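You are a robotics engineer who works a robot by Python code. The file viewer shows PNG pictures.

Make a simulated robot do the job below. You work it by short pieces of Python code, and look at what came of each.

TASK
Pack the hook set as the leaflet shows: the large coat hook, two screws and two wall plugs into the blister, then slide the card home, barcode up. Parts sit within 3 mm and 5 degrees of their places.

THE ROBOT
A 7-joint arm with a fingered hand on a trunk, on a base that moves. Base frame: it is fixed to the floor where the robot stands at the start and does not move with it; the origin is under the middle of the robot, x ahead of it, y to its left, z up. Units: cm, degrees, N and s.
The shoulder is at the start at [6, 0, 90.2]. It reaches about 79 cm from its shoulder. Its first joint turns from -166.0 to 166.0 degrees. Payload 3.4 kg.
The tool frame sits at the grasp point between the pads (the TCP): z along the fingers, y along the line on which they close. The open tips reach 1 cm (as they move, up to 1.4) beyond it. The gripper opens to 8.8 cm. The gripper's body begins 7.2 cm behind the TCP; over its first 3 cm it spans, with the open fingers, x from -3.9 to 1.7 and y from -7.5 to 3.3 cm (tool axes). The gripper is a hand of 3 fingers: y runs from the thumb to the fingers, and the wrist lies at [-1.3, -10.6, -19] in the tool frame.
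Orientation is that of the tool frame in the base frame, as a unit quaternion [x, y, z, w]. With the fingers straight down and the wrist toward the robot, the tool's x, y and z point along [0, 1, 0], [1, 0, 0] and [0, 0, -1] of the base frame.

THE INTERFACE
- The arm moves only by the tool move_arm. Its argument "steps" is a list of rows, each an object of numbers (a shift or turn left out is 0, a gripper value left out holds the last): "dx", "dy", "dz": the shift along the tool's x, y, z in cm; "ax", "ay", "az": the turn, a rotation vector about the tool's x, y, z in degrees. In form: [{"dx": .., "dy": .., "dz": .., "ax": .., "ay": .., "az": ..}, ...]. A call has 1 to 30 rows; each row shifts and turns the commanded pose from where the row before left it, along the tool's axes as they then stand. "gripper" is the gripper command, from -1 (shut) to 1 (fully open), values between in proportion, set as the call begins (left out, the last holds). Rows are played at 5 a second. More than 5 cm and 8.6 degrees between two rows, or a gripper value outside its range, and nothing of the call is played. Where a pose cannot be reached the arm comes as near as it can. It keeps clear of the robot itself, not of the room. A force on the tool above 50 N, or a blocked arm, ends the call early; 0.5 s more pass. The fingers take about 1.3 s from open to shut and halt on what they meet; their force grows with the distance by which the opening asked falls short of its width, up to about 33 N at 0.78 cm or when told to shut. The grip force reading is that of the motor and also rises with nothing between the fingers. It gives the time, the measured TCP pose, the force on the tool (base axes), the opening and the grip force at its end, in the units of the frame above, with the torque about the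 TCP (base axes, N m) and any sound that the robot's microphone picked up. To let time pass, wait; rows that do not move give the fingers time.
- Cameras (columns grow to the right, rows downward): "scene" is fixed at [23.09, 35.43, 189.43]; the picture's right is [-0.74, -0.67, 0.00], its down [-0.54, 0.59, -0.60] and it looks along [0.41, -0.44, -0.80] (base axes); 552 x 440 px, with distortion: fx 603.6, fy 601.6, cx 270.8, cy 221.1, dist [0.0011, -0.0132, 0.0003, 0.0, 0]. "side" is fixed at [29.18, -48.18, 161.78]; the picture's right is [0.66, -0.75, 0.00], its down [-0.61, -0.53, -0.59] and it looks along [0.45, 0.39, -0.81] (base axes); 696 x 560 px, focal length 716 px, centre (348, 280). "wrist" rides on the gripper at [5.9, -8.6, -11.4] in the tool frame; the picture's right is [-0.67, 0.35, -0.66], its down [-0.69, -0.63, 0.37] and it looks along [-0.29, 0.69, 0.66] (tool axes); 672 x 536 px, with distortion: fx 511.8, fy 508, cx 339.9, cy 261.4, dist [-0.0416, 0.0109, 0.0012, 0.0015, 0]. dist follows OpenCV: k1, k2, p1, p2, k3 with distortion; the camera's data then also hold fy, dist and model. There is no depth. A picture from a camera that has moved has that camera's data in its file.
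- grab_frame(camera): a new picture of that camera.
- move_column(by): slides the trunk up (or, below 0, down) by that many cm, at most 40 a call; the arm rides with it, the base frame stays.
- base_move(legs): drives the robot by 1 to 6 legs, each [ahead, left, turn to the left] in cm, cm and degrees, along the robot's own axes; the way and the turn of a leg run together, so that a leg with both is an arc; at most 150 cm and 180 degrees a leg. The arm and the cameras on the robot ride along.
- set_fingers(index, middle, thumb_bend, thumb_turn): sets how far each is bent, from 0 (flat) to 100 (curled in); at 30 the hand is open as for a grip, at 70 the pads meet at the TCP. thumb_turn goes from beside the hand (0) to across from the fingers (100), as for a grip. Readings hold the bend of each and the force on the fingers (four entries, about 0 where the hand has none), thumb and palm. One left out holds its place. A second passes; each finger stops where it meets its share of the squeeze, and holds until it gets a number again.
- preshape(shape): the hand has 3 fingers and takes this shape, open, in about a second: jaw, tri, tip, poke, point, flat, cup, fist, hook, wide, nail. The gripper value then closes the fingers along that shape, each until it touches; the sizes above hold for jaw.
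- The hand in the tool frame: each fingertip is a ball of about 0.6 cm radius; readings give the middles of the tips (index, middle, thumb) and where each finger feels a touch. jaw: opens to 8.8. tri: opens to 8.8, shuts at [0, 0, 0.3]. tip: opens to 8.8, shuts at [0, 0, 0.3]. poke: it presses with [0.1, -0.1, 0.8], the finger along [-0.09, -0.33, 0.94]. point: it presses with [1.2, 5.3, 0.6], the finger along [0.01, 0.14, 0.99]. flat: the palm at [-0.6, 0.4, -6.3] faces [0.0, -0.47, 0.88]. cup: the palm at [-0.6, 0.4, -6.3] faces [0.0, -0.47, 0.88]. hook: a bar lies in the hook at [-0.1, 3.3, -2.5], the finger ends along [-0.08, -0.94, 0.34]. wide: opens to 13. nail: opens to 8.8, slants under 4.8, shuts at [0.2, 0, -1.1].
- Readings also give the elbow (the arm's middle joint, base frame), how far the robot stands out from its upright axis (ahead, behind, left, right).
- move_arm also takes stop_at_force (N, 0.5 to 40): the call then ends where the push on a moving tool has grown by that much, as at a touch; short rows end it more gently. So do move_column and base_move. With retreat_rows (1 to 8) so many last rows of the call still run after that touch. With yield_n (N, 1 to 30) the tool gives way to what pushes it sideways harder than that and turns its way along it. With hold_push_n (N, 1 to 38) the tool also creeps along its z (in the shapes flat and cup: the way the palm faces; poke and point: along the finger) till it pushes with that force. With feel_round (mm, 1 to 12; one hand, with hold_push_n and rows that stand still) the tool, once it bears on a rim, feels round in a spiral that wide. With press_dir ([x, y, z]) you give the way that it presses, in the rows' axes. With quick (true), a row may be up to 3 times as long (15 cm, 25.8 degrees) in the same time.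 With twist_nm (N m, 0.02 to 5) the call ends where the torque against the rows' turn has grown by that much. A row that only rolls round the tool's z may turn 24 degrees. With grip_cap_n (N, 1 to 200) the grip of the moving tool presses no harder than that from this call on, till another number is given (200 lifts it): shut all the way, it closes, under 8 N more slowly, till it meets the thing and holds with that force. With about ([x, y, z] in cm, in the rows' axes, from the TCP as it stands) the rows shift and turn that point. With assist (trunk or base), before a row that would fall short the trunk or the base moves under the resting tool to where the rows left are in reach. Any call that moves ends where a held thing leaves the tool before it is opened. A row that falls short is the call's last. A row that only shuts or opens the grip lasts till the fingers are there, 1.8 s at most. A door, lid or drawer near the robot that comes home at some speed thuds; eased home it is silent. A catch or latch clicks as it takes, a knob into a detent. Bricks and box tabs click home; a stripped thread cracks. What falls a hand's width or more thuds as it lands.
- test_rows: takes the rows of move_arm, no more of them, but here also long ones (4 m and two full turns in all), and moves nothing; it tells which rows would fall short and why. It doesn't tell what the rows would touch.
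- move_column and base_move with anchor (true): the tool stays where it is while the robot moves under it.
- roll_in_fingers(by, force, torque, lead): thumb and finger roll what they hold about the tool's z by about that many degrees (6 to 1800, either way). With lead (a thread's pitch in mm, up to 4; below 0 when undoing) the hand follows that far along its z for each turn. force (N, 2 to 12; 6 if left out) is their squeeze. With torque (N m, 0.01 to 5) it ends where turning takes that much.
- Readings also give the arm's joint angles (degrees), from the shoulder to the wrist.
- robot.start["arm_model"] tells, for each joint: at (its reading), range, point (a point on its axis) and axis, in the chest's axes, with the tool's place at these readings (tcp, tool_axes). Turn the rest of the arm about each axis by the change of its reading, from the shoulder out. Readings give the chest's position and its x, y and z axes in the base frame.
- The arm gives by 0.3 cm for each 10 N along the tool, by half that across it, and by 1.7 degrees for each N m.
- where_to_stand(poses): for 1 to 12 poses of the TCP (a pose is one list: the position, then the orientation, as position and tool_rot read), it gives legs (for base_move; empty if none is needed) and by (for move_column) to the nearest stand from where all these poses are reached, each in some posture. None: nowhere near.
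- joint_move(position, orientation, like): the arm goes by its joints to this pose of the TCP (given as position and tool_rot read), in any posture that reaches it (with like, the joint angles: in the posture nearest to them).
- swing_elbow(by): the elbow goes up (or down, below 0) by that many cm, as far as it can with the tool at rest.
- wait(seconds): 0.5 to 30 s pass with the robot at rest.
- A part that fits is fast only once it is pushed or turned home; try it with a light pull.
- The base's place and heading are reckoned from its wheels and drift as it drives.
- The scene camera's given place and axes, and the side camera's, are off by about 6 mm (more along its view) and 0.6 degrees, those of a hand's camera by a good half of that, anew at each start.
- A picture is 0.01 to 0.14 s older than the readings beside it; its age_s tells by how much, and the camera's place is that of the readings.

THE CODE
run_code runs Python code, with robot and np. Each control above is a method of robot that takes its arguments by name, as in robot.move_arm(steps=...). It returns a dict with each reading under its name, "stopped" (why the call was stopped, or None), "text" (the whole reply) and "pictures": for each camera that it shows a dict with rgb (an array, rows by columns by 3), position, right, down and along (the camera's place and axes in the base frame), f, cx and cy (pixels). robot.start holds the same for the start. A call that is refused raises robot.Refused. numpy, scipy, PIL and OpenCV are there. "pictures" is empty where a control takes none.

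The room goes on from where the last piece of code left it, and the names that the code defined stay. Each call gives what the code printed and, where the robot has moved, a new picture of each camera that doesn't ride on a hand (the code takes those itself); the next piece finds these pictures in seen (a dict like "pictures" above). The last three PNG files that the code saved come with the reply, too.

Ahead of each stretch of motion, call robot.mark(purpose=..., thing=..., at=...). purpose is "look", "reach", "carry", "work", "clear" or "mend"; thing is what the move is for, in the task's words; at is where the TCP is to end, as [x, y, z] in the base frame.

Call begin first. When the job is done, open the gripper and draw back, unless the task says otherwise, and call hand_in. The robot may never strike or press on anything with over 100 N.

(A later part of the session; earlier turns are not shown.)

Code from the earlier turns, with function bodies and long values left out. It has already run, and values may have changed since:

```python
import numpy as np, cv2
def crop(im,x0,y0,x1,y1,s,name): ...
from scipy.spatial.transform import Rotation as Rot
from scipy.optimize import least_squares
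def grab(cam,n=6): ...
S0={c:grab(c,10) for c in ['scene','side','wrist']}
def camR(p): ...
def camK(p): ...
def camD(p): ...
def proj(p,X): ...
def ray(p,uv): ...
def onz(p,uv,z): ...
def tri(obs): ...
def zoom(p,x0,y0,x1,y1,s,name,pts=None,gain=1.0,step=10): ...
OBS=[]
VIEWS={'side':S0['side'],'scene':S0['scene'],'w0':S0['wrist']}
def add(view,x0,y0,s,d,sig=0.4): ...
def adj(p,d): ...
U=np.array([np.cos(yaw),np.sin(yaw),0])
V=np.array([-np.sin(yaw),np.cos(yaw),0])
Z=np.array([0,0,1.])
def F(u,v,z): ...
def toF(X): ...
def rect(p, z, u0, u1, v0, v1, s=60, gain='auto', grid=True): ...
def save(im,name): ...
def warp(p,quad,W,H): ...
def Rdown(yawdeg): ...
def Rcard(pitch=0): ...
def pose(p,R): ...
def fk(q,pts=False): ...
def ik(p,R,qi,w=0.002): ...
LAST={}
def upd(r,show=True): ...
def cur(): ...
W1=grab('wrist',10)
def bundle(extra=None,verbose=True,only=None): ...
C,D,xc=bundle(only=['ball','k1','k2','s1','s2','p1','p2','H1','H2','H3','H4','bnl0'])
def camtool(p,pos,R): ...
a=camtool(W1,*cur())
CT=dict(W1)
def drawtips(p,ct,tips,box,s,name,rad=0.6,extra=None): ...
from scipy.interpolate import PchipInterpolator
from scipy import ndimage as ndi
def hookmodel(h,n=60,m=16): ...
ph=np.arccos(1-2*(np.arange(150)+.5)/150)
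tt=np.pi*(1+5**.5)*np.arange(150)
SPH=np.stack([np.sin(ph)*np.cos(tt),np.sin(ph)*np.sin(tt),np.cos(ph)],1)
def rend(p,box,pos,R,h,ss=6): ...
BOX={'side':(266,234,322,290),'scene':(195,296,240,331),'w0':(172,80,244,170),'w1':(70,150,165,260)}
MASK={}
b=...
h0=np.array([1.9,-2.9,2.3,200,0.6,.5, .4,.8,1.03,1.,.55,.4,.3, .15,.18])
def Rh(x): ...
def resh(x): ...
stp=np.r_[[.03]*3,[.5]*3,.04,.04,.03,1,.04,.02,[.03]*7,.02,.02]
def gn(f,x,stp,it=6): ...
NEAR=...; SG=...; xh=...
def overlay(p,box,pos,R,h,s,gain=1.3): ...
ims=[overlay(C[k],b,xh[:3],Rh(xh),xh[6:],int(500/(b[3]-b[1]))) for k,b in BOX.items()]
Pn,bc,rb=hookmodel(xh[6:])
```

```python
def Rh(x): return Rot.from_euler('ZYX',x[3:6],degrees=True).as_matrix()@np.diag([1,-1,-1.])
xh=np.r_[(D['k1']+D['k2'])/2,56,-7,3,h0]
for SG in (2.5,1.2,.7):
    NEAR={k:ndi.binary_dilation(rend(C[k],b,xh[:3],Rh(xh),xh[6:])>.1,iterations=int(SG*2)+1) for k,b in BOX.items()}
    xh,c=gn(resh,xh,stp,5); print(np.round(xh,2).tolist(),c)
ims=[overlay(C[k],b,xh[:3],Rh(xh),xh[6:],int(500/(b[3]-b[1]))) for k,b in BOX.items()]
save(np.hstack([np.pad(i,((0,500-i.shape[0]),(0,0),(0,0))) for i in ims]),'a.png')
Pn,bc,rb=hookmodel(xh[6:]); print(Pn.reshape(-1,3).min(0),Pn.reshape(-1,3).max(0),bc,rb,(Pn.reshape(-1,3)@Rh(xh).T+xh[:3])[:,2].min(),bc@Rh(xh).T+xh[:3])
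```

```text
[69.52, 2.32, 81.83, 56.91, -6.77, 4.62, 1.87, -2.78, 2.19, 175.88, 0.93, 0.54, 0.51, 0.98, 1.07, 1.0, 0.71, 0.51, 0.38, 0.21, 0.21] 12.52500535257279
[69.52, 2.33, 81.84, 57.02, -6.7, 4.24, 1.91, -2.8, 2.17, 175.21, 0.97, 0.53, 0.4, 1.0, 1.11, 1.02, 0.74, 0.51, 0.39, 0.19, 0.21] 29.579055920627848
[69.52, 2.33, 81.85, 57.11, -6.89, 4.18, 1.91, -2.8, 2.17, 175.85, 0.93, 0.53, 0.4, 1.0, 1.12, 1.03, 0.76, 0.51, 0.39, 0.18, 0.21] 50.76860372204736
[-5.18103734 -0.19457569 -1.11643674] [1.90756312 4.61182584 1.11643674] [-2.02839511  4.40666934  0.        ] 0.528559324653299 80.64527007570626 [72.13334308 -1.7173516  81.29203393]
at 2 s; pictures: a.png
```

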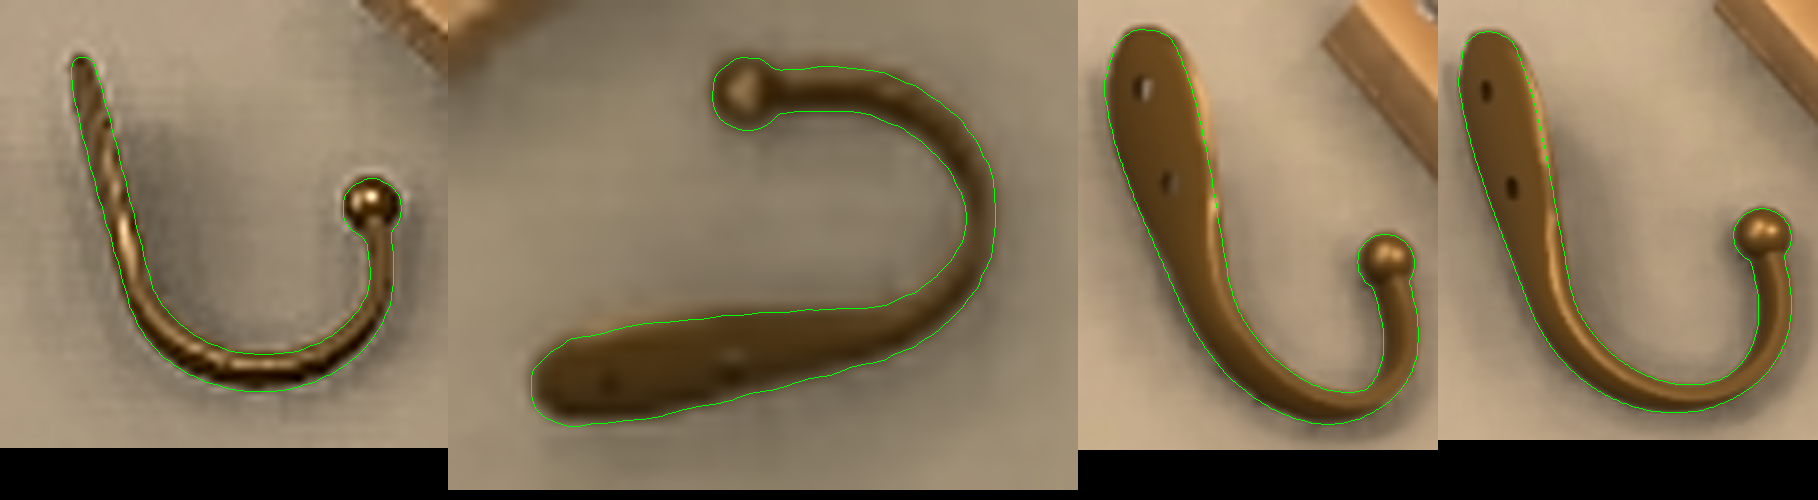

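```python
O=(D['H1']+D['H4'])/2; O[2]=0
for n in ['Bfl','Bfr','Bnl','Bnr','H1','H2','H3','H4','bnl','s1','s2','p1','p2','cnl','cnr']: print(n,np.round(toF(D[n]),2))
HK=xh[6:].copy()
RF=np.stack([V,U,-Z],1)   # hook/tool frame aligned with fixture
def drawhook(im,u1,v1,s,uo,vo):
    Pn,bc,rb=hookmodel(HK); q=np.vstack([Pn[:,0],Pn[:,8],bc+rb*np.stack([np.cos(np.arange(30)*.21),np.sin(np.arange(30)*.21),np.zeros(30)],1)])
    for x,y,_ in q: cv2.circle(im,(int((v1-(vo+x))*s),int((u1-(uo+y))*s)),1,(255,0,0),-1)
    return im
for z,nm in((87.6,'a.png'),(85.2,'b.png')):
    save(np.hstack([drawhook(rect(C[k],z,-3,10,-5.5,5.5,s=55),10,5.5,55,2.85,1.62) for k in['side','scene','w1']]),nm)
```

```text
Bfl [ 8.95  4.71 88.02]
Bfr [ 8.85 -4.71 88.25]
Bnl [-2.12  4.65 87.88]
Bnr [-2.14 -4.6  87.69]
H1 [1.000e-02 2.970e+00 8.654e+01]
H2 [1.000e-02 9.700e-01 8.654e+01]
H3 [-0.   -1.01 86.53]
H4 [-1.000e-02 -2.970e+00  8.659e+01]
bnl [-3.05  7.31 84.78]
s1 [ 3.04 20.54 83.54]
s2 [ 2.99 17.39 83.58]
p1 [ 2.97 14.21 83.63]
p2 [ 2.99 11.06 83.6 ]
cnl [-12.35 -11.88  85.41]
cnr [-12.37 -20.75  85.49]
at 2 s; pictures: a.png, b.png
```

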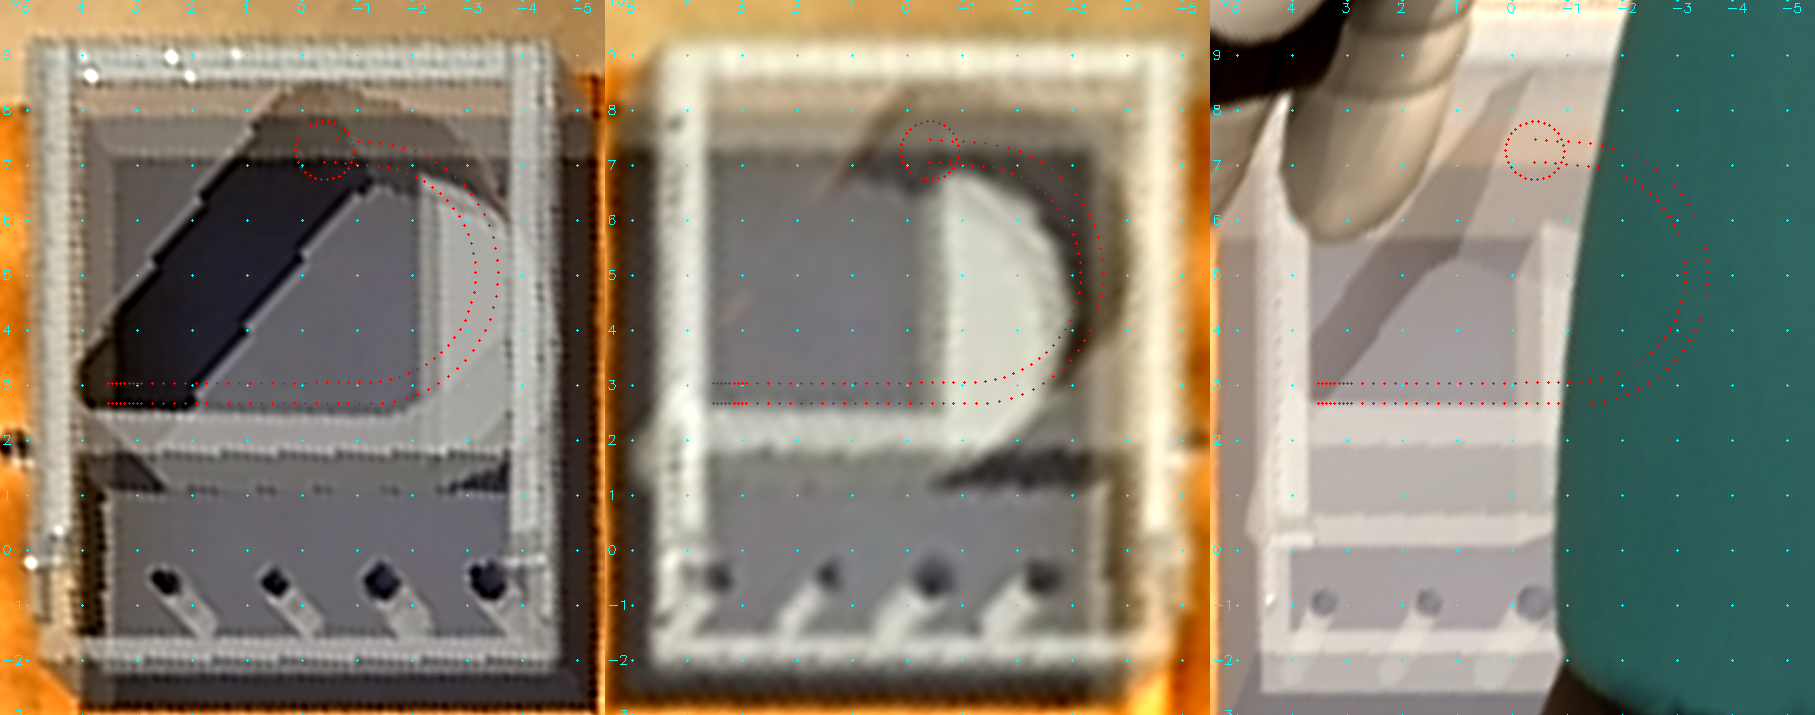

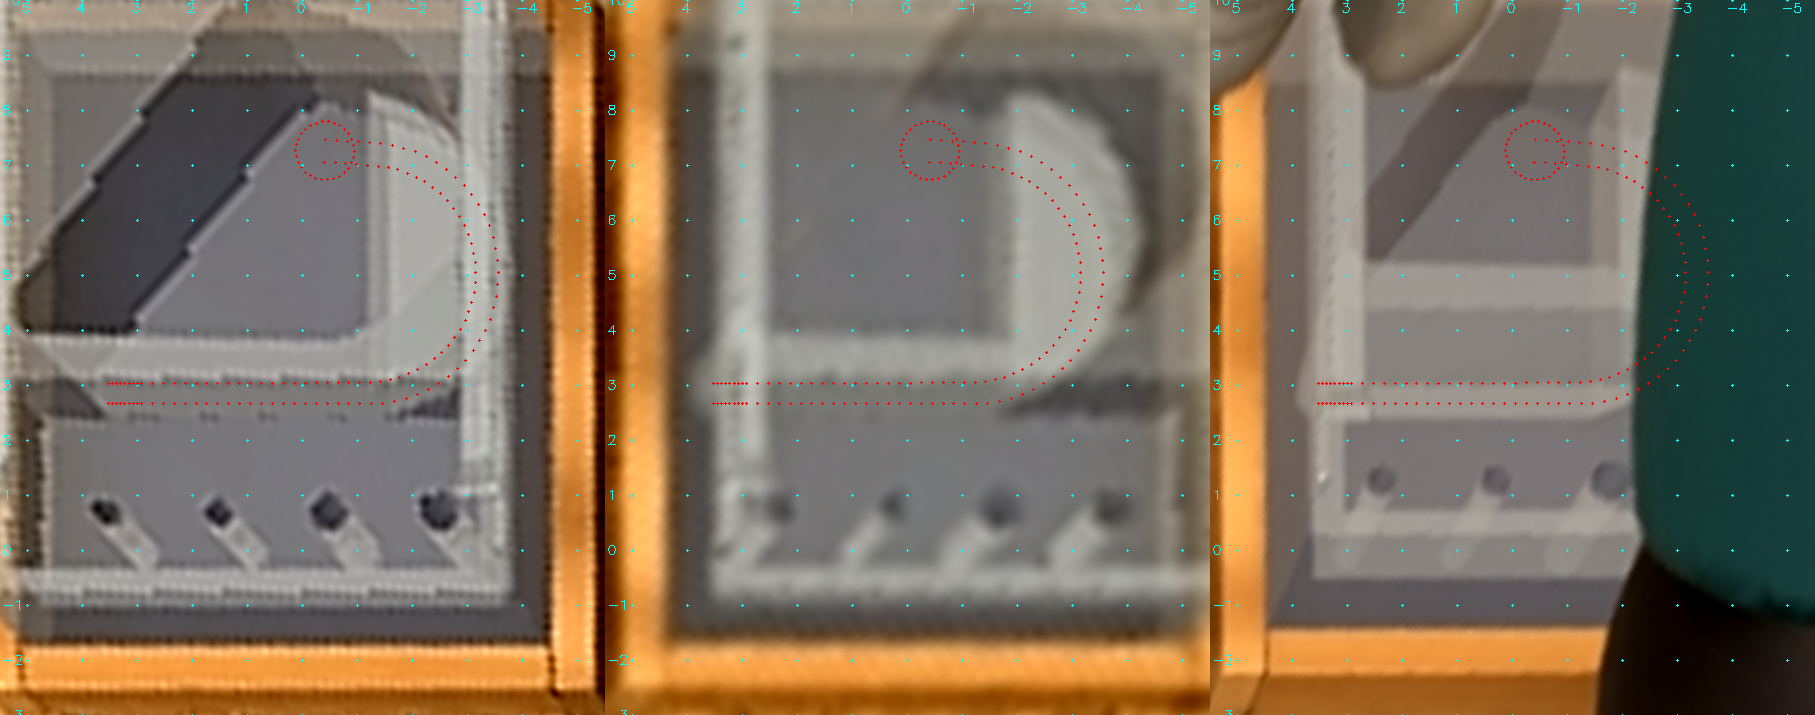

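```python
from scipy.spatial.transform import Slerp
CMD=list(cur())
def plan(wps,vmax=3.0,wmax=6.5,blend=0.0,ease=True,start=None,nmin=1):
    # wps: list of (p,R); smooth path with rounded corners, rows in tool axes
    p0,R0_=start if start is not None else CMD
    Ps=[np.array(p0,float)]+[np.array(w[0],float) for w in wps]; Rs=Rot.from_matrix([R0_]+[w[1] for w in wps])
    seg=[max(np.linalg.norm(Ps[i+1]-Ps[i])/vmax,np.degrees((Rs[i].inv()*Rs[i+1]).magnitude())/wmax,1e-4) for i in range(len(wps))]
    T=np.r_[0,np.cumsum(seg)]; N=400; t=np.linspace(0,T[-1],N)
    P_=np.stack([np.interp(t,T,[p[k] for p in Ps]) for k in range(3)],1); RV=(Rs[0].inv()*Slerp(T,Rs)(np.clip(t,0,T[-1]))).as_rotvec()
    if blend>0 and len(wps)>1:
        k=int(min(N//2-1,max(1,blend/T[-1]*N))); ker=np.hanning(2*k+1); ker/=ker.sum()
        sm=lambda A:np.stack([np.convolve(np.r_[2*A[0,j]-A[k:0:-1,j],A[:,j],2*A[-1,j]-A[-2:-k-2:-1,j]],ker,'valid') for j in range(3)],1)
        P_=sm(P_); RV=sm(RV)
    n=max(nmin,int(np.ceil(T[-1]+(1.3 if ease and T[-1]>1 else 0))))
    w=np.ones(n)
    if ease and n>=3: w[0]=w[-1]=.45
    if ease and n>=6: w[1]=w[-2]=.85
    s=np.cumsum(w)/w.sum()*T[-1]
    rows=[]; p,R=Ps[0],R0_; path=[]
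    for si in s:
        pn=np.array([np.interp(si,t,P_[:,k]) for k in range(3)]); Rn=R0_@Rot.from_rotvec([np.interp(si,t,RV[:,k]) for k in range(3)]).as_matrix()
        d=R.T@(pn-p); a=np.degrees(Rot.from_matrix(R.T@Rn).as_rotvec())
        rows.append(dict(zip(['dx','dy','dz','ax','ay','az'],[round(float(x),4) for x in np.r_[d,a]]))); p,R=pn,Rn; path.append(pn)
    return rows,(p,R),np.array(path)
def gv(cm): return float(np.clip(cm/8.8*2-1,-1,1))
def go(wps,vmax=3.0,wmax=6.5,blend=0.0,ease=True,hold=0,nmin=1,pre=0,**kw):
    rows,end,path=plan(wps,vmax,wmax,blend,ease,nmin=nmin)
    rows=[{'dx':0}]*pre+rows+[{'dx':0}]*hold
    r=upd(robot.move_arm(steps=rows,**kw),show=False)
    if r['stopped']: CMD[:]=cur()
    else: CMD[:]=end
    rep(r); return r
def rep(r):
    p,R=cur()
    print('stopped',r['stopped'],'t',r.get('clock'),'pos',p,'F',np.round(toF(p),2),'err',np.round(p-CMD[0],2),np.round(np.degrees(Rot.from_matrix(R@CMD[1].T).as_rotvec()),2))
    print({k:v for k,v in r.items() if k not in('pictures','text','chest axes','stands out','trunk travel left (down, up)','position','tool_rot','stopped','clock','robot x, y, heading')})
def snap(name=None,n=10):
    w=grab('wrist',n); w['tcp']=cur(); w['cmd']=(CMD[0].copy(),CMD[1].copy()); w['tips']=LAST['fingertips']
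    if name: VIEWS[name]=w
    return w
def show(w,name='a.png',s=2): save(cv2.resize(w['rgb'],None,fx=s,fy=s,interpolation=cv2.INTER_CUBIC),name)
Rg=Rh(xh); hp=xh[:3]+[0,0,.1]
pg=hp+Rg@np.array([.2,0,-.7]); ph_=pg-Rg[:,2]*4.5
print(pg,ph_)
print(robot.test_rows(steps=plan([(ph_,Rg),(pg,Rg)])[0])['text'])
robot.mark(purpose='reach',thing='large coat hook',at=[float(a) for a in pg])
r=go([(ph_+[-1,-1,3],Rg),(ph_,Rg)],blend=1.5,gripper=gv(3.0))
W2=snap('w2'); show(W2)
```

```text
[69.6208079   2.39672319 82.67110978] [69.603792    1.76672336 87.12675908]
every row is in reach
fingertips at the last pose, as now bent (base frame): [[74.0, 0.1, 82.2], [73.3, -1.1, 81.9], [65.4, 4.9, 82.9]]
stopped None t 4.1 pos [69.71  1.6  87.09] F [-4.6  22.01 87.09] err [ 0.11 -0.17 -0.04] [ 0.08 -0.33  0.43]
{'wrist_force': [0.3, -0.2, 0.3], 'torque': [-0.02, -0.03, 0.03], 'finger_gap': 3.05, 'grasp_force': 0.0, 'shape': 'jaw', 'bend': [56.0, 56.0, 56.0, 100.0], 'finger forces': [0.1, 0.0, 0.0, 0.0, 0.0, 0.1], 'fingertips': [[0.48, 2.17, 0.3], [-0.87, 2.06, 0.24], [-0.01, -2.2, 0.15]], 'joint angles': [-9.1, 17.1, -5.0, 93.3, -20.0, 40.8, 51.1], 'elbow': [29.41, 1.33, 114.12], "joints allow a turn about the tool's z of": [80.0, -130.0], 'chest position': [12.82, 0.14, 90.23]}
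at 4 s; pictures: scene, side, a.png
```

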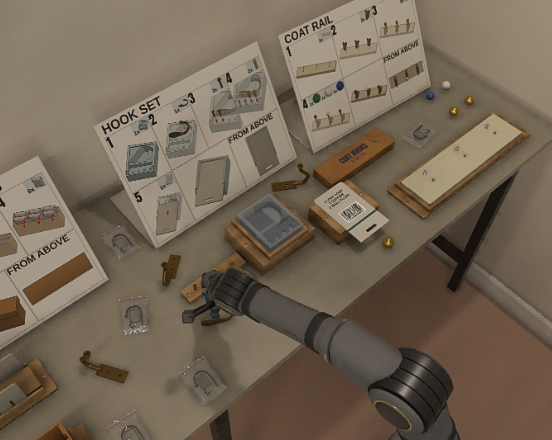

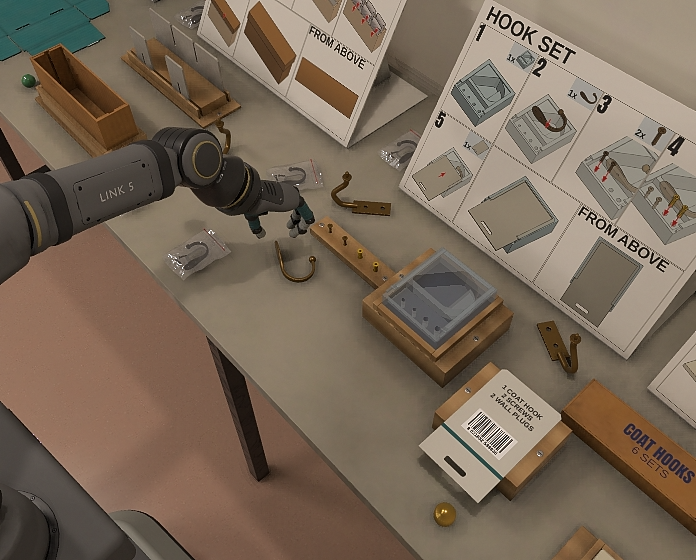

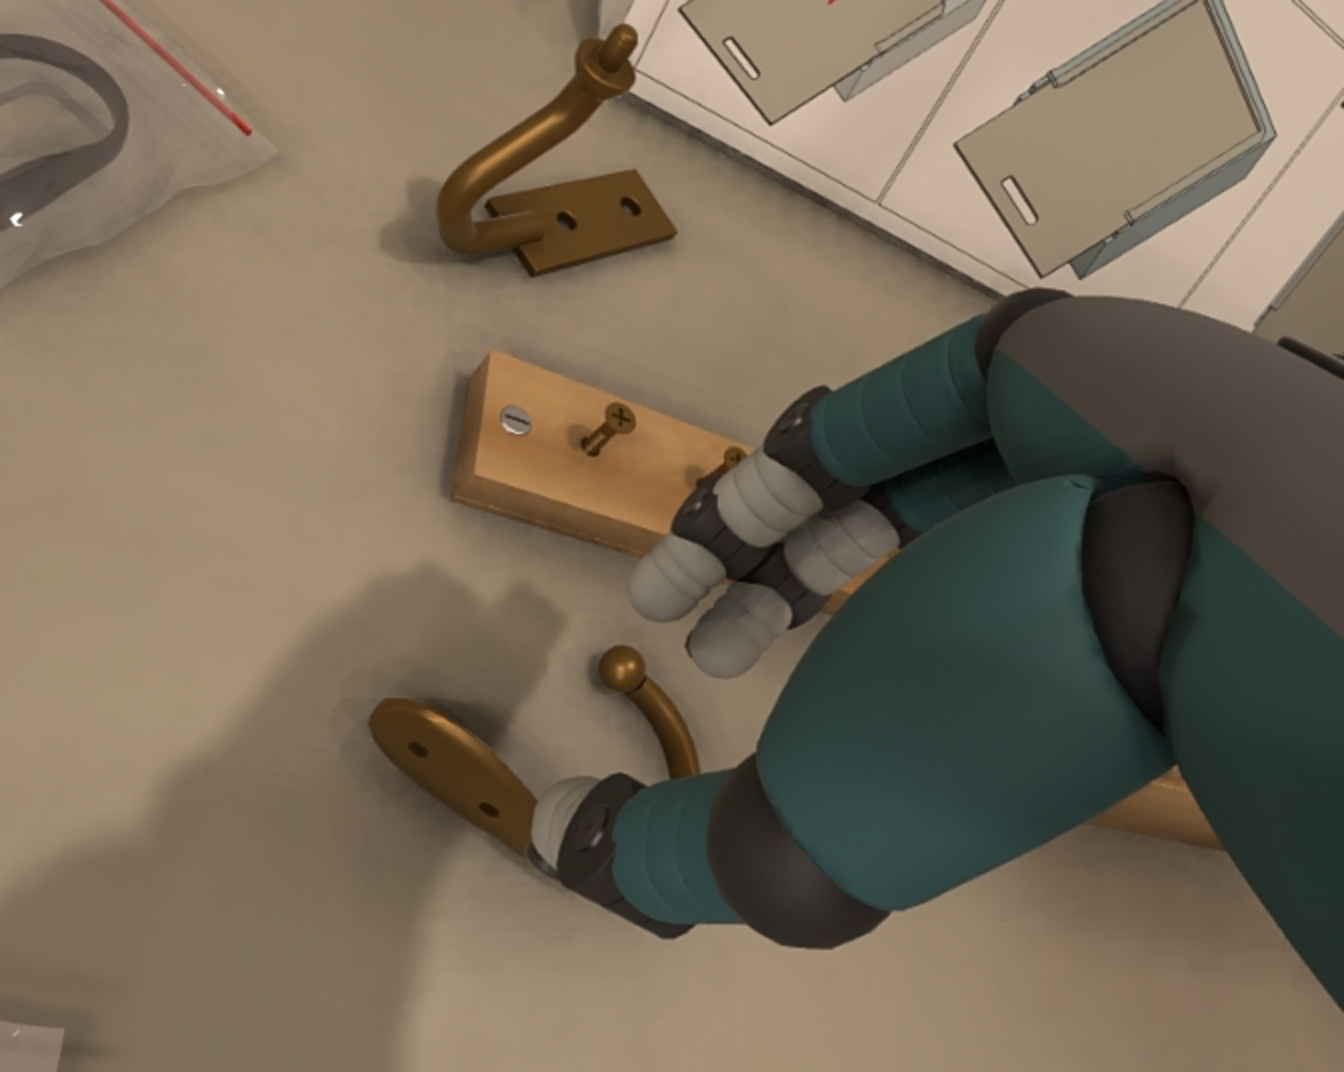

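```python
zoom(W2,175,260,405,470,5,'a.png',gain=1.5)
zoom(W2,215,165,395,285,7,'b.png',gain=1.3)
drawtips(W2,CT,LAST['fingertips'],(250,255,400,445),6,'c.png')
```

```text
at 4 s; pictures: a.png, b.png, c.png
```

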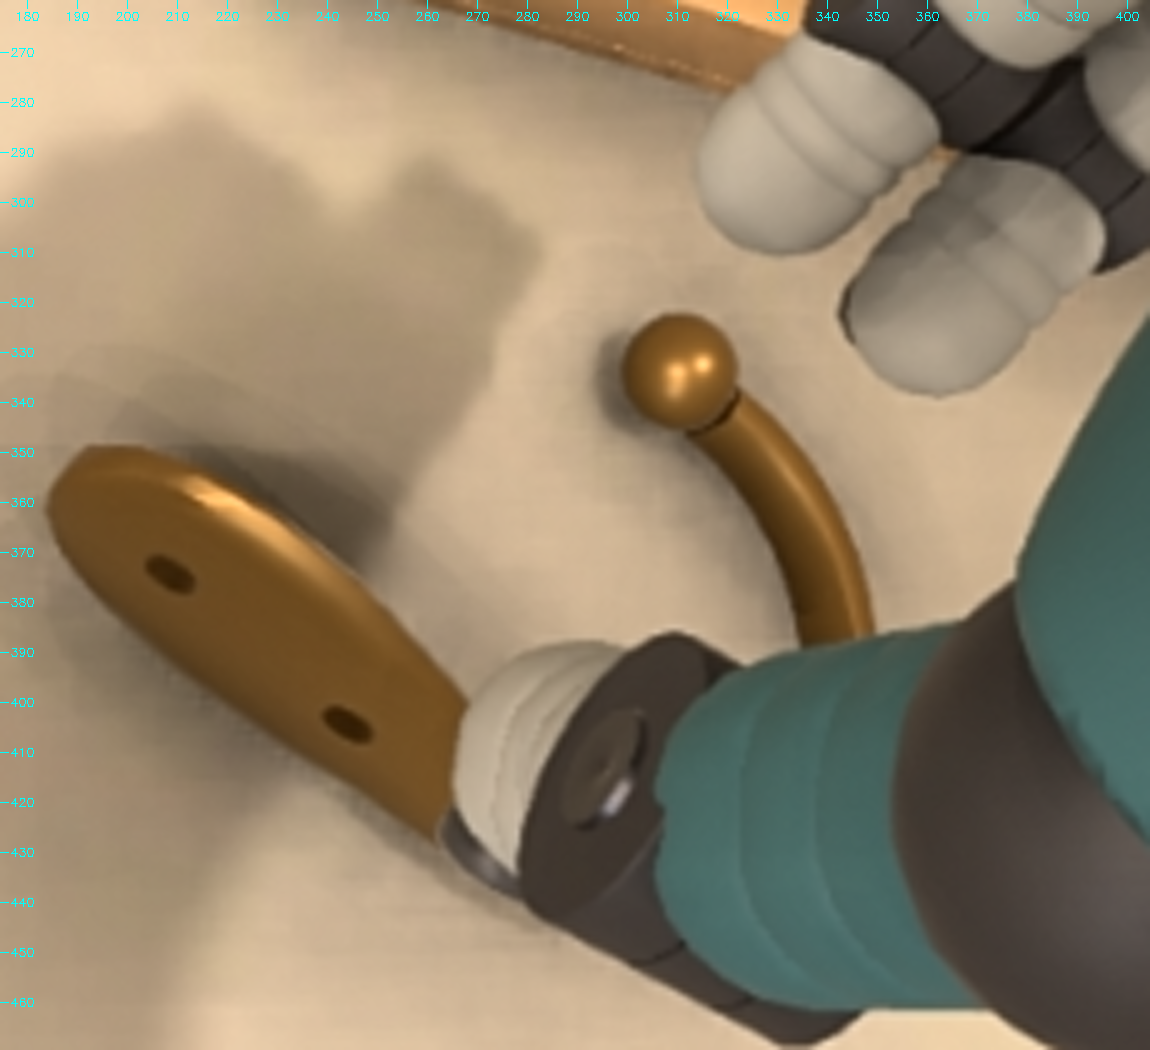

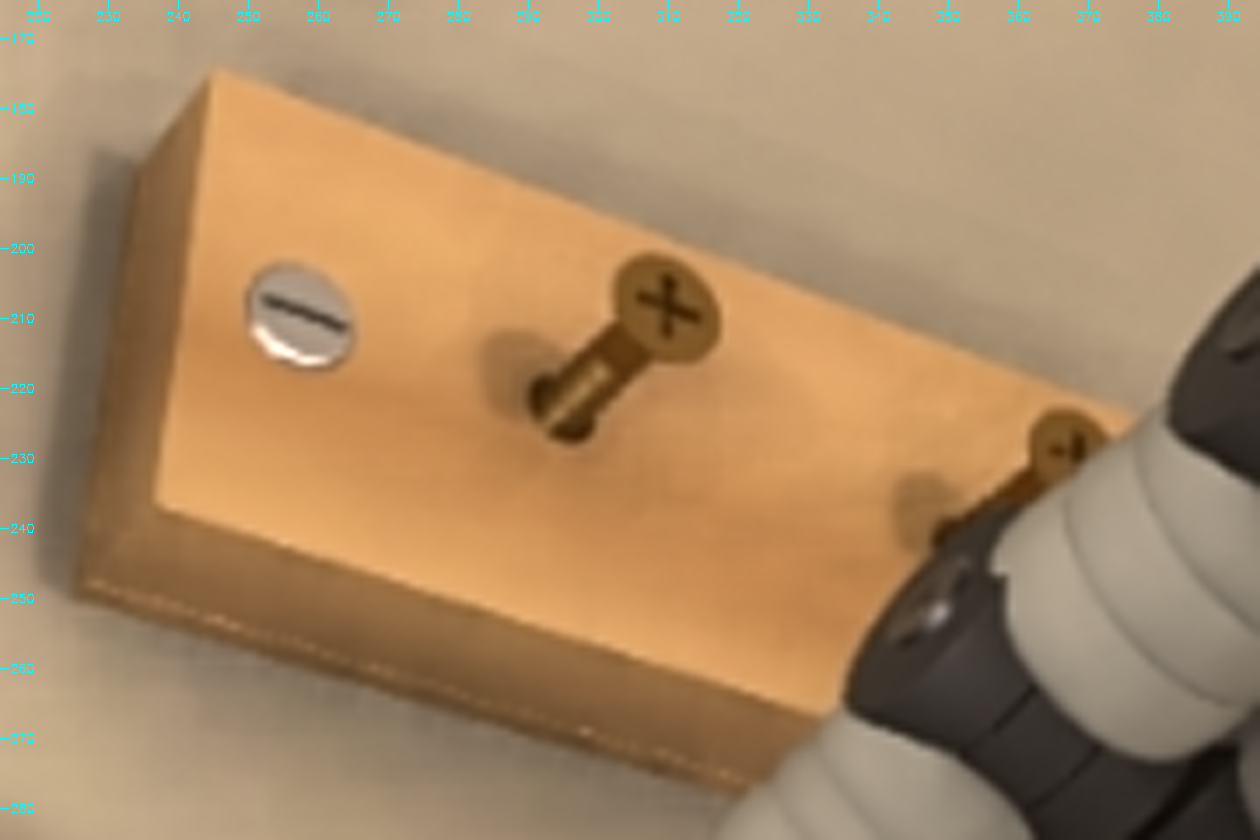

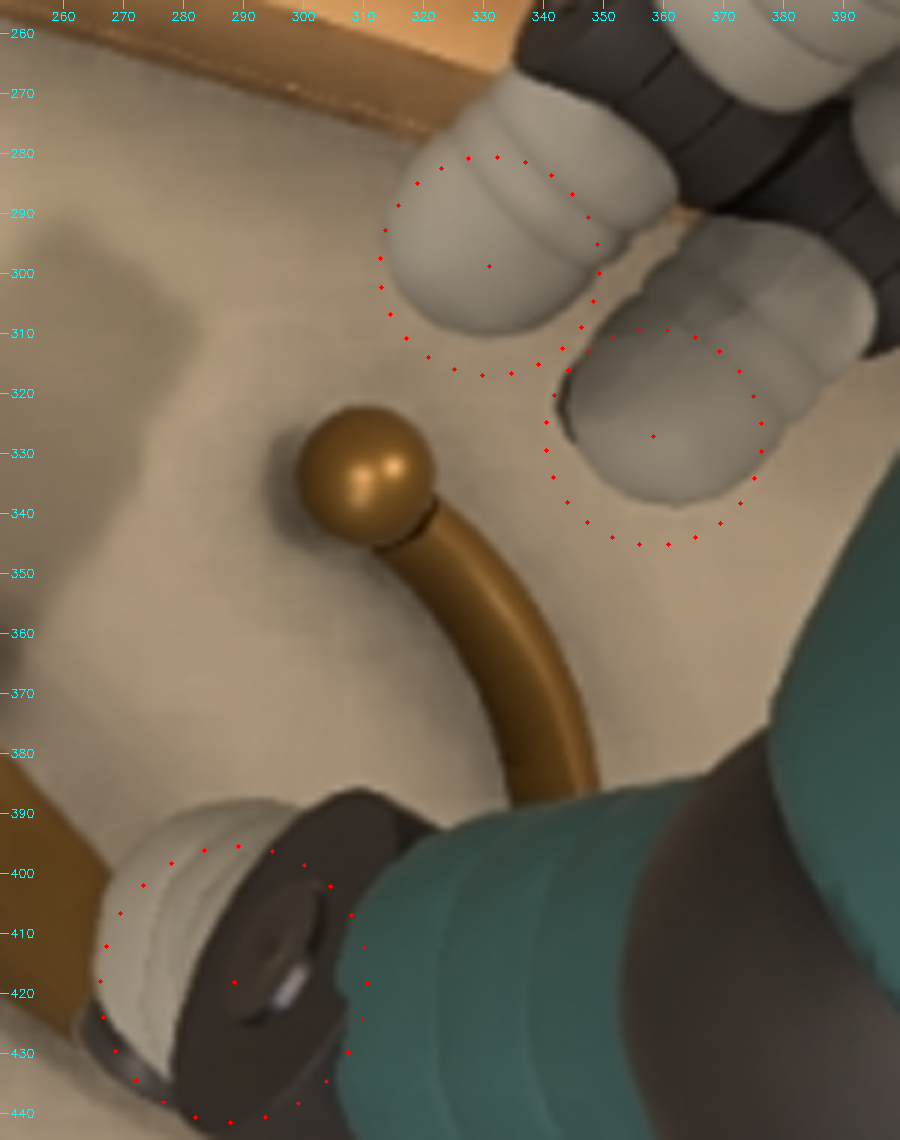

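```python
add('w2',175,260,5,dict(ball=(680,372),k1=(170,575),k2=(347,725)))
add('w2',215,165,7,dict(hA=(301,314),s1=(667,308),hnl=(155,503),hfl=(214,68),s2=(1077,455)))
TIPOBS=[([0.57,4.88,0.16],(361,238)),([-0.89,4.98,0.3],(386.5,265.5)),([0.48,2.17,0.3],(331.3,293.2)),([-0.87,2.06,0.24],(361.3,321.5)),([-0.01,-2.2,0.15],(289.5,412)),([-0.01,-4.98,0.15],(240.5,515))]
def extra(C,D,x):
    c=adj(CT,x[12:18]); r=((proj(c,[t for t,_ in TIPOBS])-np.array([u for _,u in TIPOBS]))/1.8).ravel()
    return r
C,D,xc=bundle(extra,only=['ball','k1','k2','s1','s2','p1','p2','H1','H2','H3','H4','bnl0'])
print(extra(C,D,xc).round(1))
CTc=adj(CT,xc[12:18])
print(np.round((D['k1']+D['k2'])/2,2))
BOX['w2']=(180,315,352,432)
b=BOX['w2']; im=W2['f32'][b[1]:b[3],b[0]:b[2]]; sat=(im[...,0]-im[...,2])/(im[...,0]+im[...,2]+1); MASK['w2']=np.clip((sat-.3)/.12,0,1)
save(overlay(C['w2'],b,xh[:3],Rh(xh),HK,6),'a.png'); save(cv2.resize((MASK['w2']*255).astype(np.uint8),None,fx=4,fy=4),'b.png')
```

```text
[[-0.25  0.03  0.24  0.16  0.59  0.08]
 [-0.09 -0.01 -0.8  -0.06 -0.01  0.76]
 [-0.07  0.2   0.31  0.12 -0.05 -0.24]
 [ 0.08  0.06 -0.12 -0.05 -0.11 -0.08]
 [-0.    0.02  0.05  0.03  0.01  0.02]
 [ 0.   -0.   -0.03  0.   -0.01 -0.04]] 25.431358718089253
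H1 [ 72.47 -18.03  86.  ] [('side', [0.1, -0.2]), ('scene', [0.1, 0.4]), ('w1', [0.0, 0.1])]
H2 [ 72.26 -20.03  86.01] [('side', [0.2, -0.4]), ('scene', [-0.0, 0.4]), ('w1', [0.0, 0.2])]
H3 [ 72.04 -22.01  86.  ] [('side', [0.0, -0.0]), ('scene', [0.0, 0.0])]
H4 [ 71.83 -23.98  86.06] [('side', [0.1, -0.1]), ('scene', [0.1, 0.1])]
ball [72.29 -1.78 80.79] [('side', [-0.1, -0.0]), ('scene', [0.0, 0.2]), ('w0', [-0.1, 0.1]), ('w1', [-0.1, -0.0]), ('w2', [0.1, -0.1])]
bnl0 [ 69.89 -13.35  80.38] [('scene', [0.1, 0.1]), ('w0', [-0.1, 0.0]), ('w1', [0.1, -0.1])]
k1 [69.92  3.07 81.59] [('scene', [0.0, 0.0]), ('w0', [0.1, -0.2]), ('w1', [0.2, 0.1]), ('w2', [-0.1, 0.1])]
k2 [68.95  1.59 81.36] [('scene', [0.1, -0.5]), ('w0', [0.0, 0.1]), ('w1', [0.2, -0.1]), ('w2', [-0.1, 0.1])]
p1 [76.61 -7.09 83.04] [('side', [0.1, 0.1]), ('scene', [0.1, 0.2]), ('w0', [-0.0, -0.1]), ('w1', [0.1, 0.0])]
p2 [ 76.3  -10.25  83.01] [('side', [0.1, 0.0]), ('scene', [0.1, 0.1]), ('w0', [0.1, 0.0]), ('w1', [-0.1, -0.0])]
s1 [77.31 -0.76 82.95] [('side', [-0.1, 0.2]), ('scene', [0.1, 0.1]), ('w0', [0.1, 0.1]), ('w1', [-0.1, -0.0]), ('w2', [0.0, -0.1])]
s2 [76.99 -3.91 82.97] [('side', [0.2, 0.2]), ('scene', [-0.1, 0.1]), ('w0', [0.1, -0.3]), ('w1', [0.2, -0.1]), ('w2', [-0.1, 0.2])]
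[-0.2  0.2 -0.7  0.2  0.8 -0.5 -0.3 -0.1  0.4  0.8 -0.2 -0.4]
[69.44  2.33 81.48]
at 4 s; pictures: a.png, b.png
```

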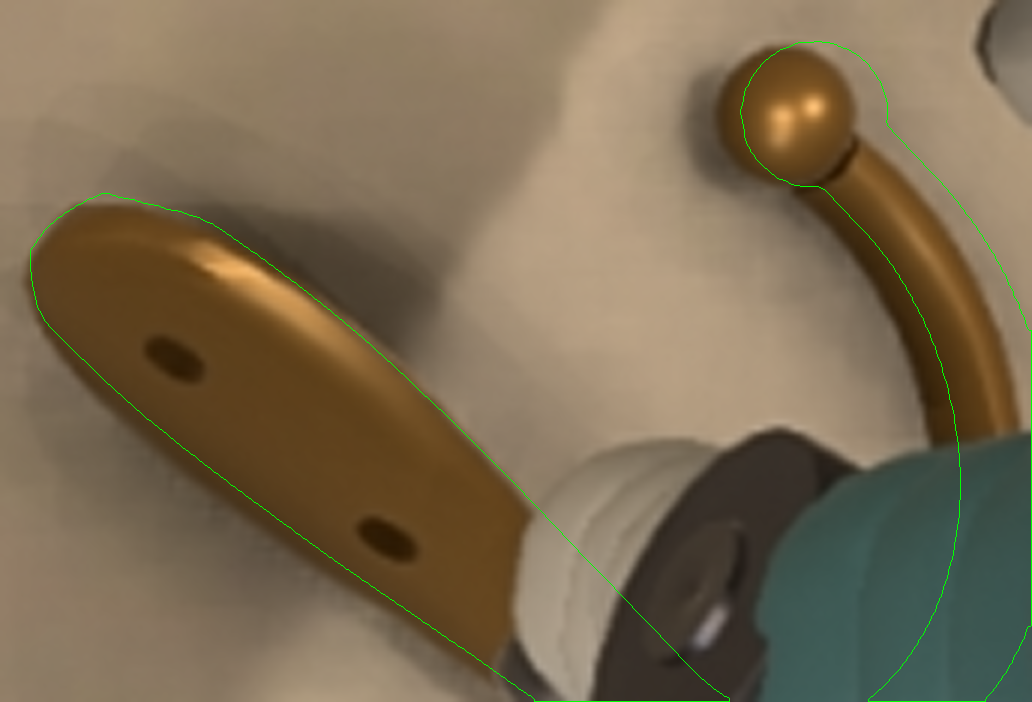

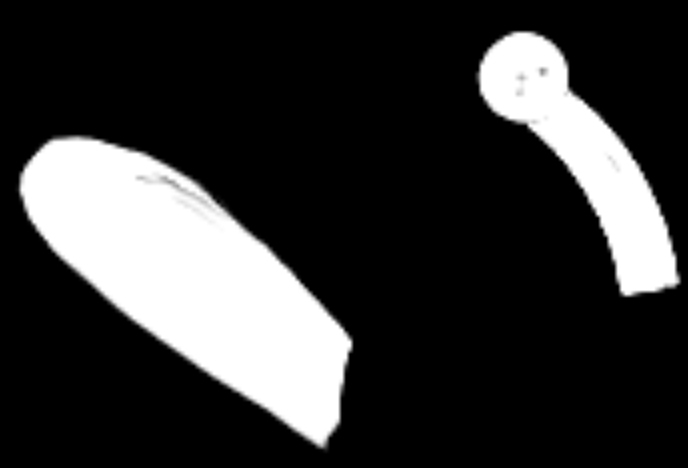

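```python
def satmask(p,b,lo=.3,hi=.42):
    im=p['f32'][b[1]:b[3],b[0]:b[2]]; sat=(im[...,0]-im[...,2])/(im[...,0]+im[...,2]+1); m=np.clip((sat-lo)/(hi-lo),0,1)
    return np.maximum(m,ndi.binary_erosion(ndi.binary_fill_holes(m>.5)))
for k in('w0','w1','w2'): MASK[k]=satmask(VIEWS[k],BOX[k])
VAL={k:np.ones_like(MASK[k]) for k in BOX}
b=BOX['w2']; yy,xx=np.mgrid[b[1]:b[3],b[0]:b[2]]; VAL['w2']=(~((xx>258)&(yy>383))).astype(float)
VAL['side']*=.5; VAL['scene']*=.5
def resh(x):
    r=[]
    for k,b in BOX.items():
        mm=rend(C[k],b,x[:3],Rh(x),x[6:]); wgt=ndi.binary_dilation(NEAR[k],iterations=3)
        r.append((cv2.GaussianBlur(((mm-MASK[k]*wgt)*VAL[k]).astype(np.float32),(0,0),SG)).ravel())
    r.append((x[6:]-h0)/np.array([1,1,1,40,1,.3]+[.4]*7+[.1,.1])*.3)
    r.append(((x[:3]-(D['k1']+D['k2'])/2)@Rh(x))[[0,2]]*20)
    return np.concatenate(r)
xh[:3]+=[.1,-.1,-.5]
for SG in (1.5,.7):
    NEAR={k:ndi.binary_dilation(rend(C[k],b,xh[:3],Rh(xh),xh[6:])>.1,iterations=int(SG*2)+1) for k,b in BOX.items()}
    xh,c=gn(resh,xh,stp,4); print(np.round(xh,2).tolist(),c)
HK=xh[6:].copy()
ims=[overlay(C[k],b,xh[:3],Rh(xh),xh[6:],int(400/(b[3]-b[1]))) for k,b in BOX.items()]
save(np.hstack([np.pad(i,((0,400-i.shape[0]),(0,0),(0,0))) for i in ims]),'a.png')
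Pn,bc,rb=hookmodel(xh[6:]); print(Pn.reshape(-1,3).min(0),Pn.reshape(-1,3).max(0),bc,rb,(Pn.reshape(-1,3)@Rh(xh).T+xh[:3])[:,2].min(),bc@Rh(xh).T+xh[:3])
print([np.round((D[k]-xh[:3])@Rh(xh),2) for k in('k1','k2','ball')])
```

```text
[69.62, 2.23, 81.41, 56.54, -7.28, 5.74, 1.86, -2.77, 2.22, 176.04, 0.96, 0.49, 0.32, 0.97, 1.16, 1.04, 0.66, 0.47, 0.4, 0.21, 0.16] 19.737136791744405
[69.62, 2.22, 81.4, 56.58, -7.36, 5.52, 1.87, -2.77, 2.21, 176.11, 0.96, 0.49, 0.33, 0.97, 1.17, 1.05, 0.67, 0.47, 0.4, 0.21, 0.16] 40.072674238918765
[-5.14242921 -0.21188638 -1.16391888] [1.86648836 4.64971006 1.16391888] [-1.95836038  4.49026265  0.        ] 0.4913711065926032 80.07575507527332 [72.3072289  -1.81504659 80.71938106]
[array([ 0.9 , -0.22, -0.06]), array([-0.89, -0.21, -0.05]), array([-1.94,  4.45, -0.07])]
at 4 s; pictures: a.png
```

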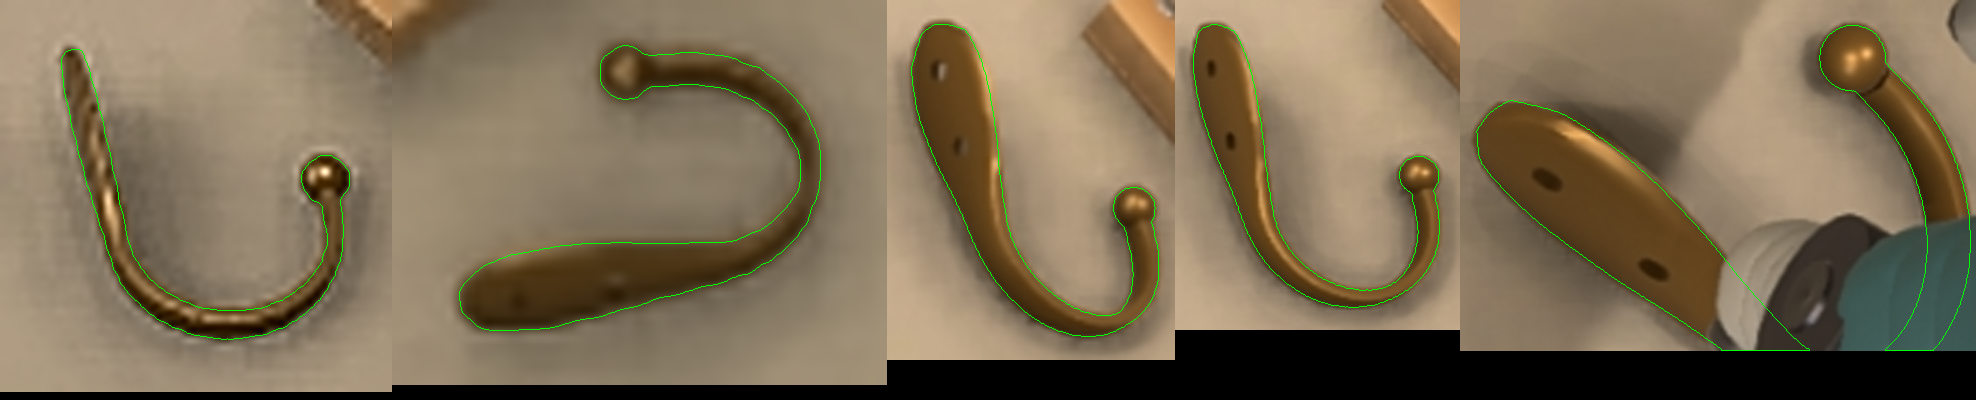

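```python
Rg=Rh(xh); hp=xh[:3]+[0,0,.05]
pg=hp+Rg@np.array([.2,0,-.68])
CMD[:]=cur()
robot.mark(purpose='reach',thing='large coat hook',at=[float(a) for a in pg])
r=go([(pg,Rg)],vmax=1.5,gripper=gv(2.0))
r=go([(CMD[0],CMD[1])],gripper=-1,grip_cap_n=14)
W3=snap(); show(W3)
```

```text
stopped None t 6.1 pos [69.6   2.21 82.18] F [-4.77 22.61 82.18] err [-0.13 -0.07  0.03] [-0.21  0.25 -0.24]
{'wrist_force': [0.6, 0.5, -0.6], 'torque': [0.02, -0.03, -0.02], 'finger_gap': 1.82, 'grasp_force': 0.1, 'shape': 'jaw', 'bend': [61.0, 61.0, 62.0, 100.0], 'finger forces': [0.0, 0.0, 0.0, 0.0, 0.0, 0.0], 'fingertips': [[0.53, 1.54, 0.48], [-0.91, 1.59, 0.29], [-0.04, -1.59, 0.3]], 'joint angles': [-10.2, 21.2, -5.9, 96.7, -21.2, 34.9, 55.3], 'elbow': [31.25, 1.89, 113.43], "joints allow a turn about the tool's z of": [80.0, -140.0], 'chest position': [12.82, 0.14, 90.23]}
stopped None t 7.5 pos [69.6   2.2  82.17] F [-4.77 22.6  82.17] err [-0.13 -0.08  0.02] [-0.21  0.25 -0.24]
{'wrist_force': [-0.4, 0.8, -0.1], 'mean force': [0.0, -0.07, 0.47], 'torque': [0.02, -0.03, 0.01], 'finger_gap': 0.0, 'grasp_force': 14.5, 'shape': 'jaw', 'bend': [70.0, 70.0, 70.0, 100.0], 'finger forces': [8.6, 4.3, 0.0, 0.1, 12.8, 0.0], 'fingertips': [[0.52, 0.32, 0.35], [-0.91, 0.48, 0.3], [0.01, -0.63, 0.19]], 'touch': [[0.53, 0.02, 0.3], [-0.92, 0.25, 0.33], [-0.05, -0.16, 0.15]], 'joint angles': [-10.2, 21.2, -5.9, 96.7, -21.2, 34.9, 55.4], 'elbow': [31.25, 1.89, 113.43], "joints allow a turn about the tool's z of": [80.0, -140.0], 'chest position': [12.82, 0.14, 90.23]}
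at 8 s; pictures: scene, side, a.png
```

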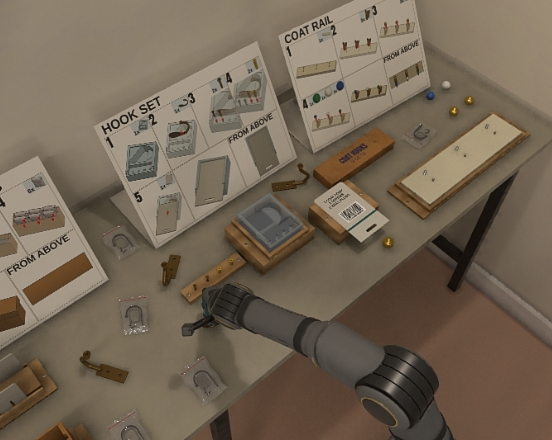

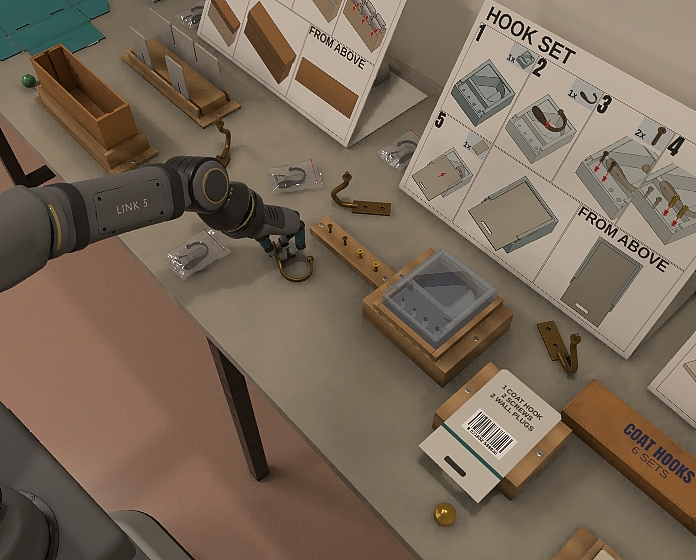

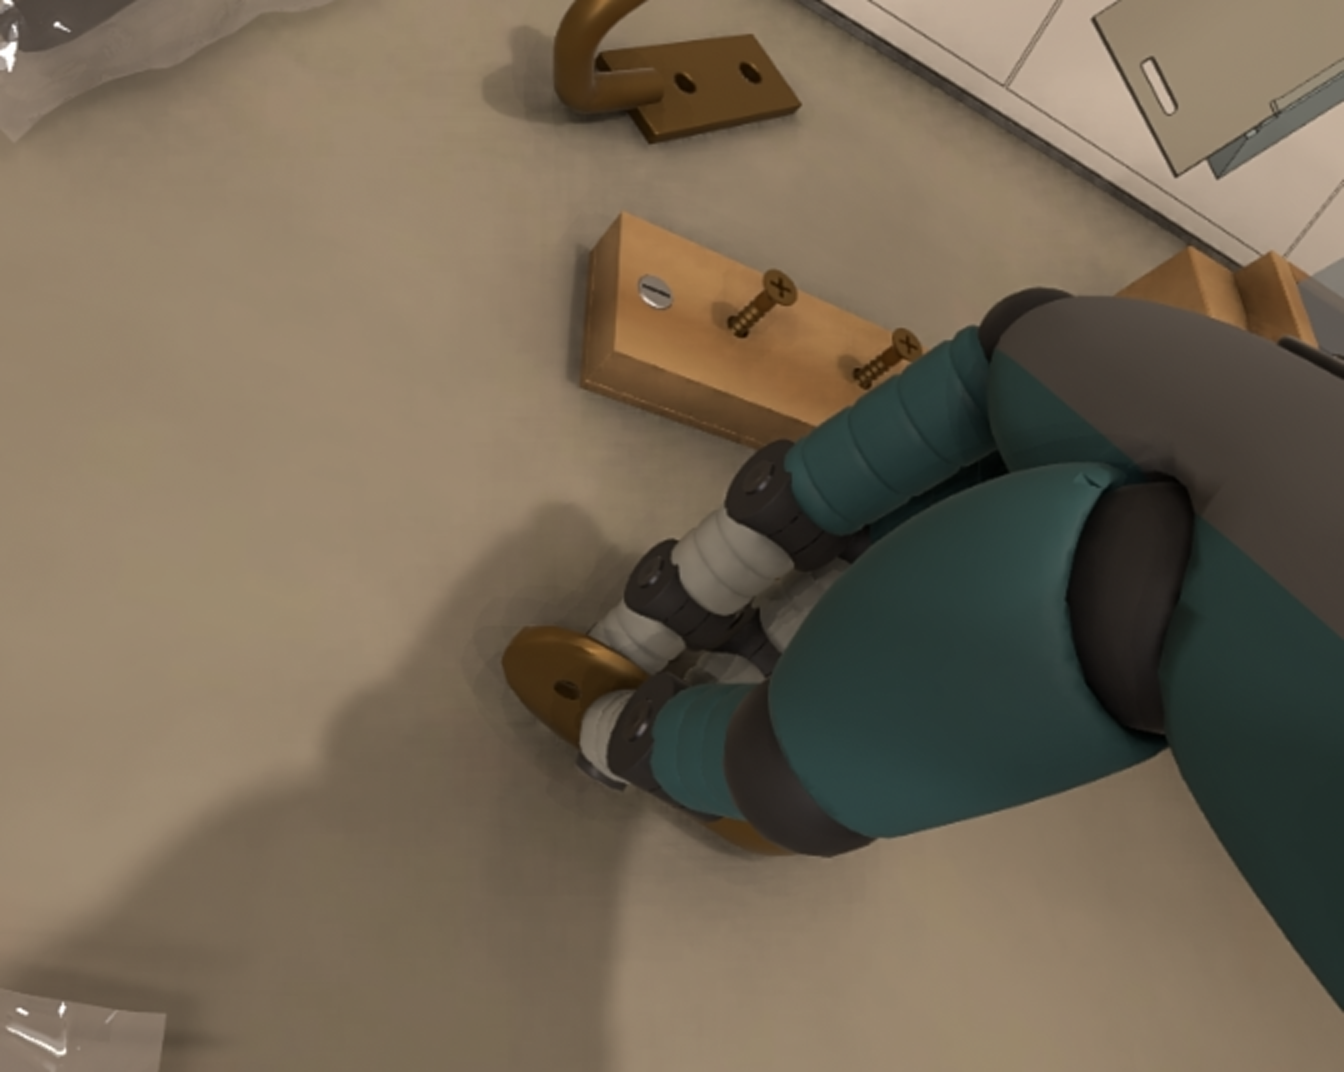

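```python
VIEWS['w3']=W3
O=(D['H1']+D['H4'])/2; O[2]=0
pgm=cur()[0]
hov=F(3.1,1.85,90.6)
robot.mark(purpose='carry',thing='large coat hook',at=[float(a) for a in F(3.1,1.85,87.7)])
CMD[:]=cur()
Rmid=Slerp([0,1],Rot.from_matrix([Rg,RF]))(.15).as_matrix()
r=go([(pgm+[0.3,-.5,4],Rg),(pgm+[1.5,-4,8.5],Rmid),(F(1.5,8,91.8),RF),(hov,RF)],vmax=2.2,wmax=5,blend=1.5)
W4=snap('w4'); show(W4)
S4={c:grab(c,6) for c in('side','scene')}
zoom(S4['side'],355,200,525,370,7,'b.png',gain=1.4)
zoom(W3,280,95,480,215,6,'c.png',gain=1.3)
```

```text
stopped None t 11.1 pos [ 75.35 -19.45  90.5 ] F [ 3.02  1.88 90.5 ] err [-0.07  0.03 -0.1 ] [ 0.15 -0.17 -0.26]
{'wrist_force': [0.2, -0.6, 0.0], 'torque': [0.01, -0.01, 0.04], 'finger_gap': 0.0, 'grasp_force': 14.1, 'shape': 'jaw', 'bend': [70.0, 69.0, 70.0, 100.0], 'finger forces': [7.5, 6.1, 0.0, 0.1, 13.6, 0.0], 'fingertips': [[0.74, 0.4, 0.28], [-1.1, 0.59, 0.43], [-0.13, -0.59, 0.21]], 'touch': [[0.63, 0.15, 0.33], [-1.02, 0.25, 0.26], [-0.11, -0.18, 0.37]], 'joint angles': [27.3, 38.1, 7.3, 56.8, 7.7, 50.0, -20.1], 'elbow': [35.66, -8.37, 108.37], "joints allow a turn about the tool's z of": [70.0, -30.0], 'chest position': [12.83, 0.1, 90.23]}
at 11 s; pictures: scene, side, a.png, b.png, c.png
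```

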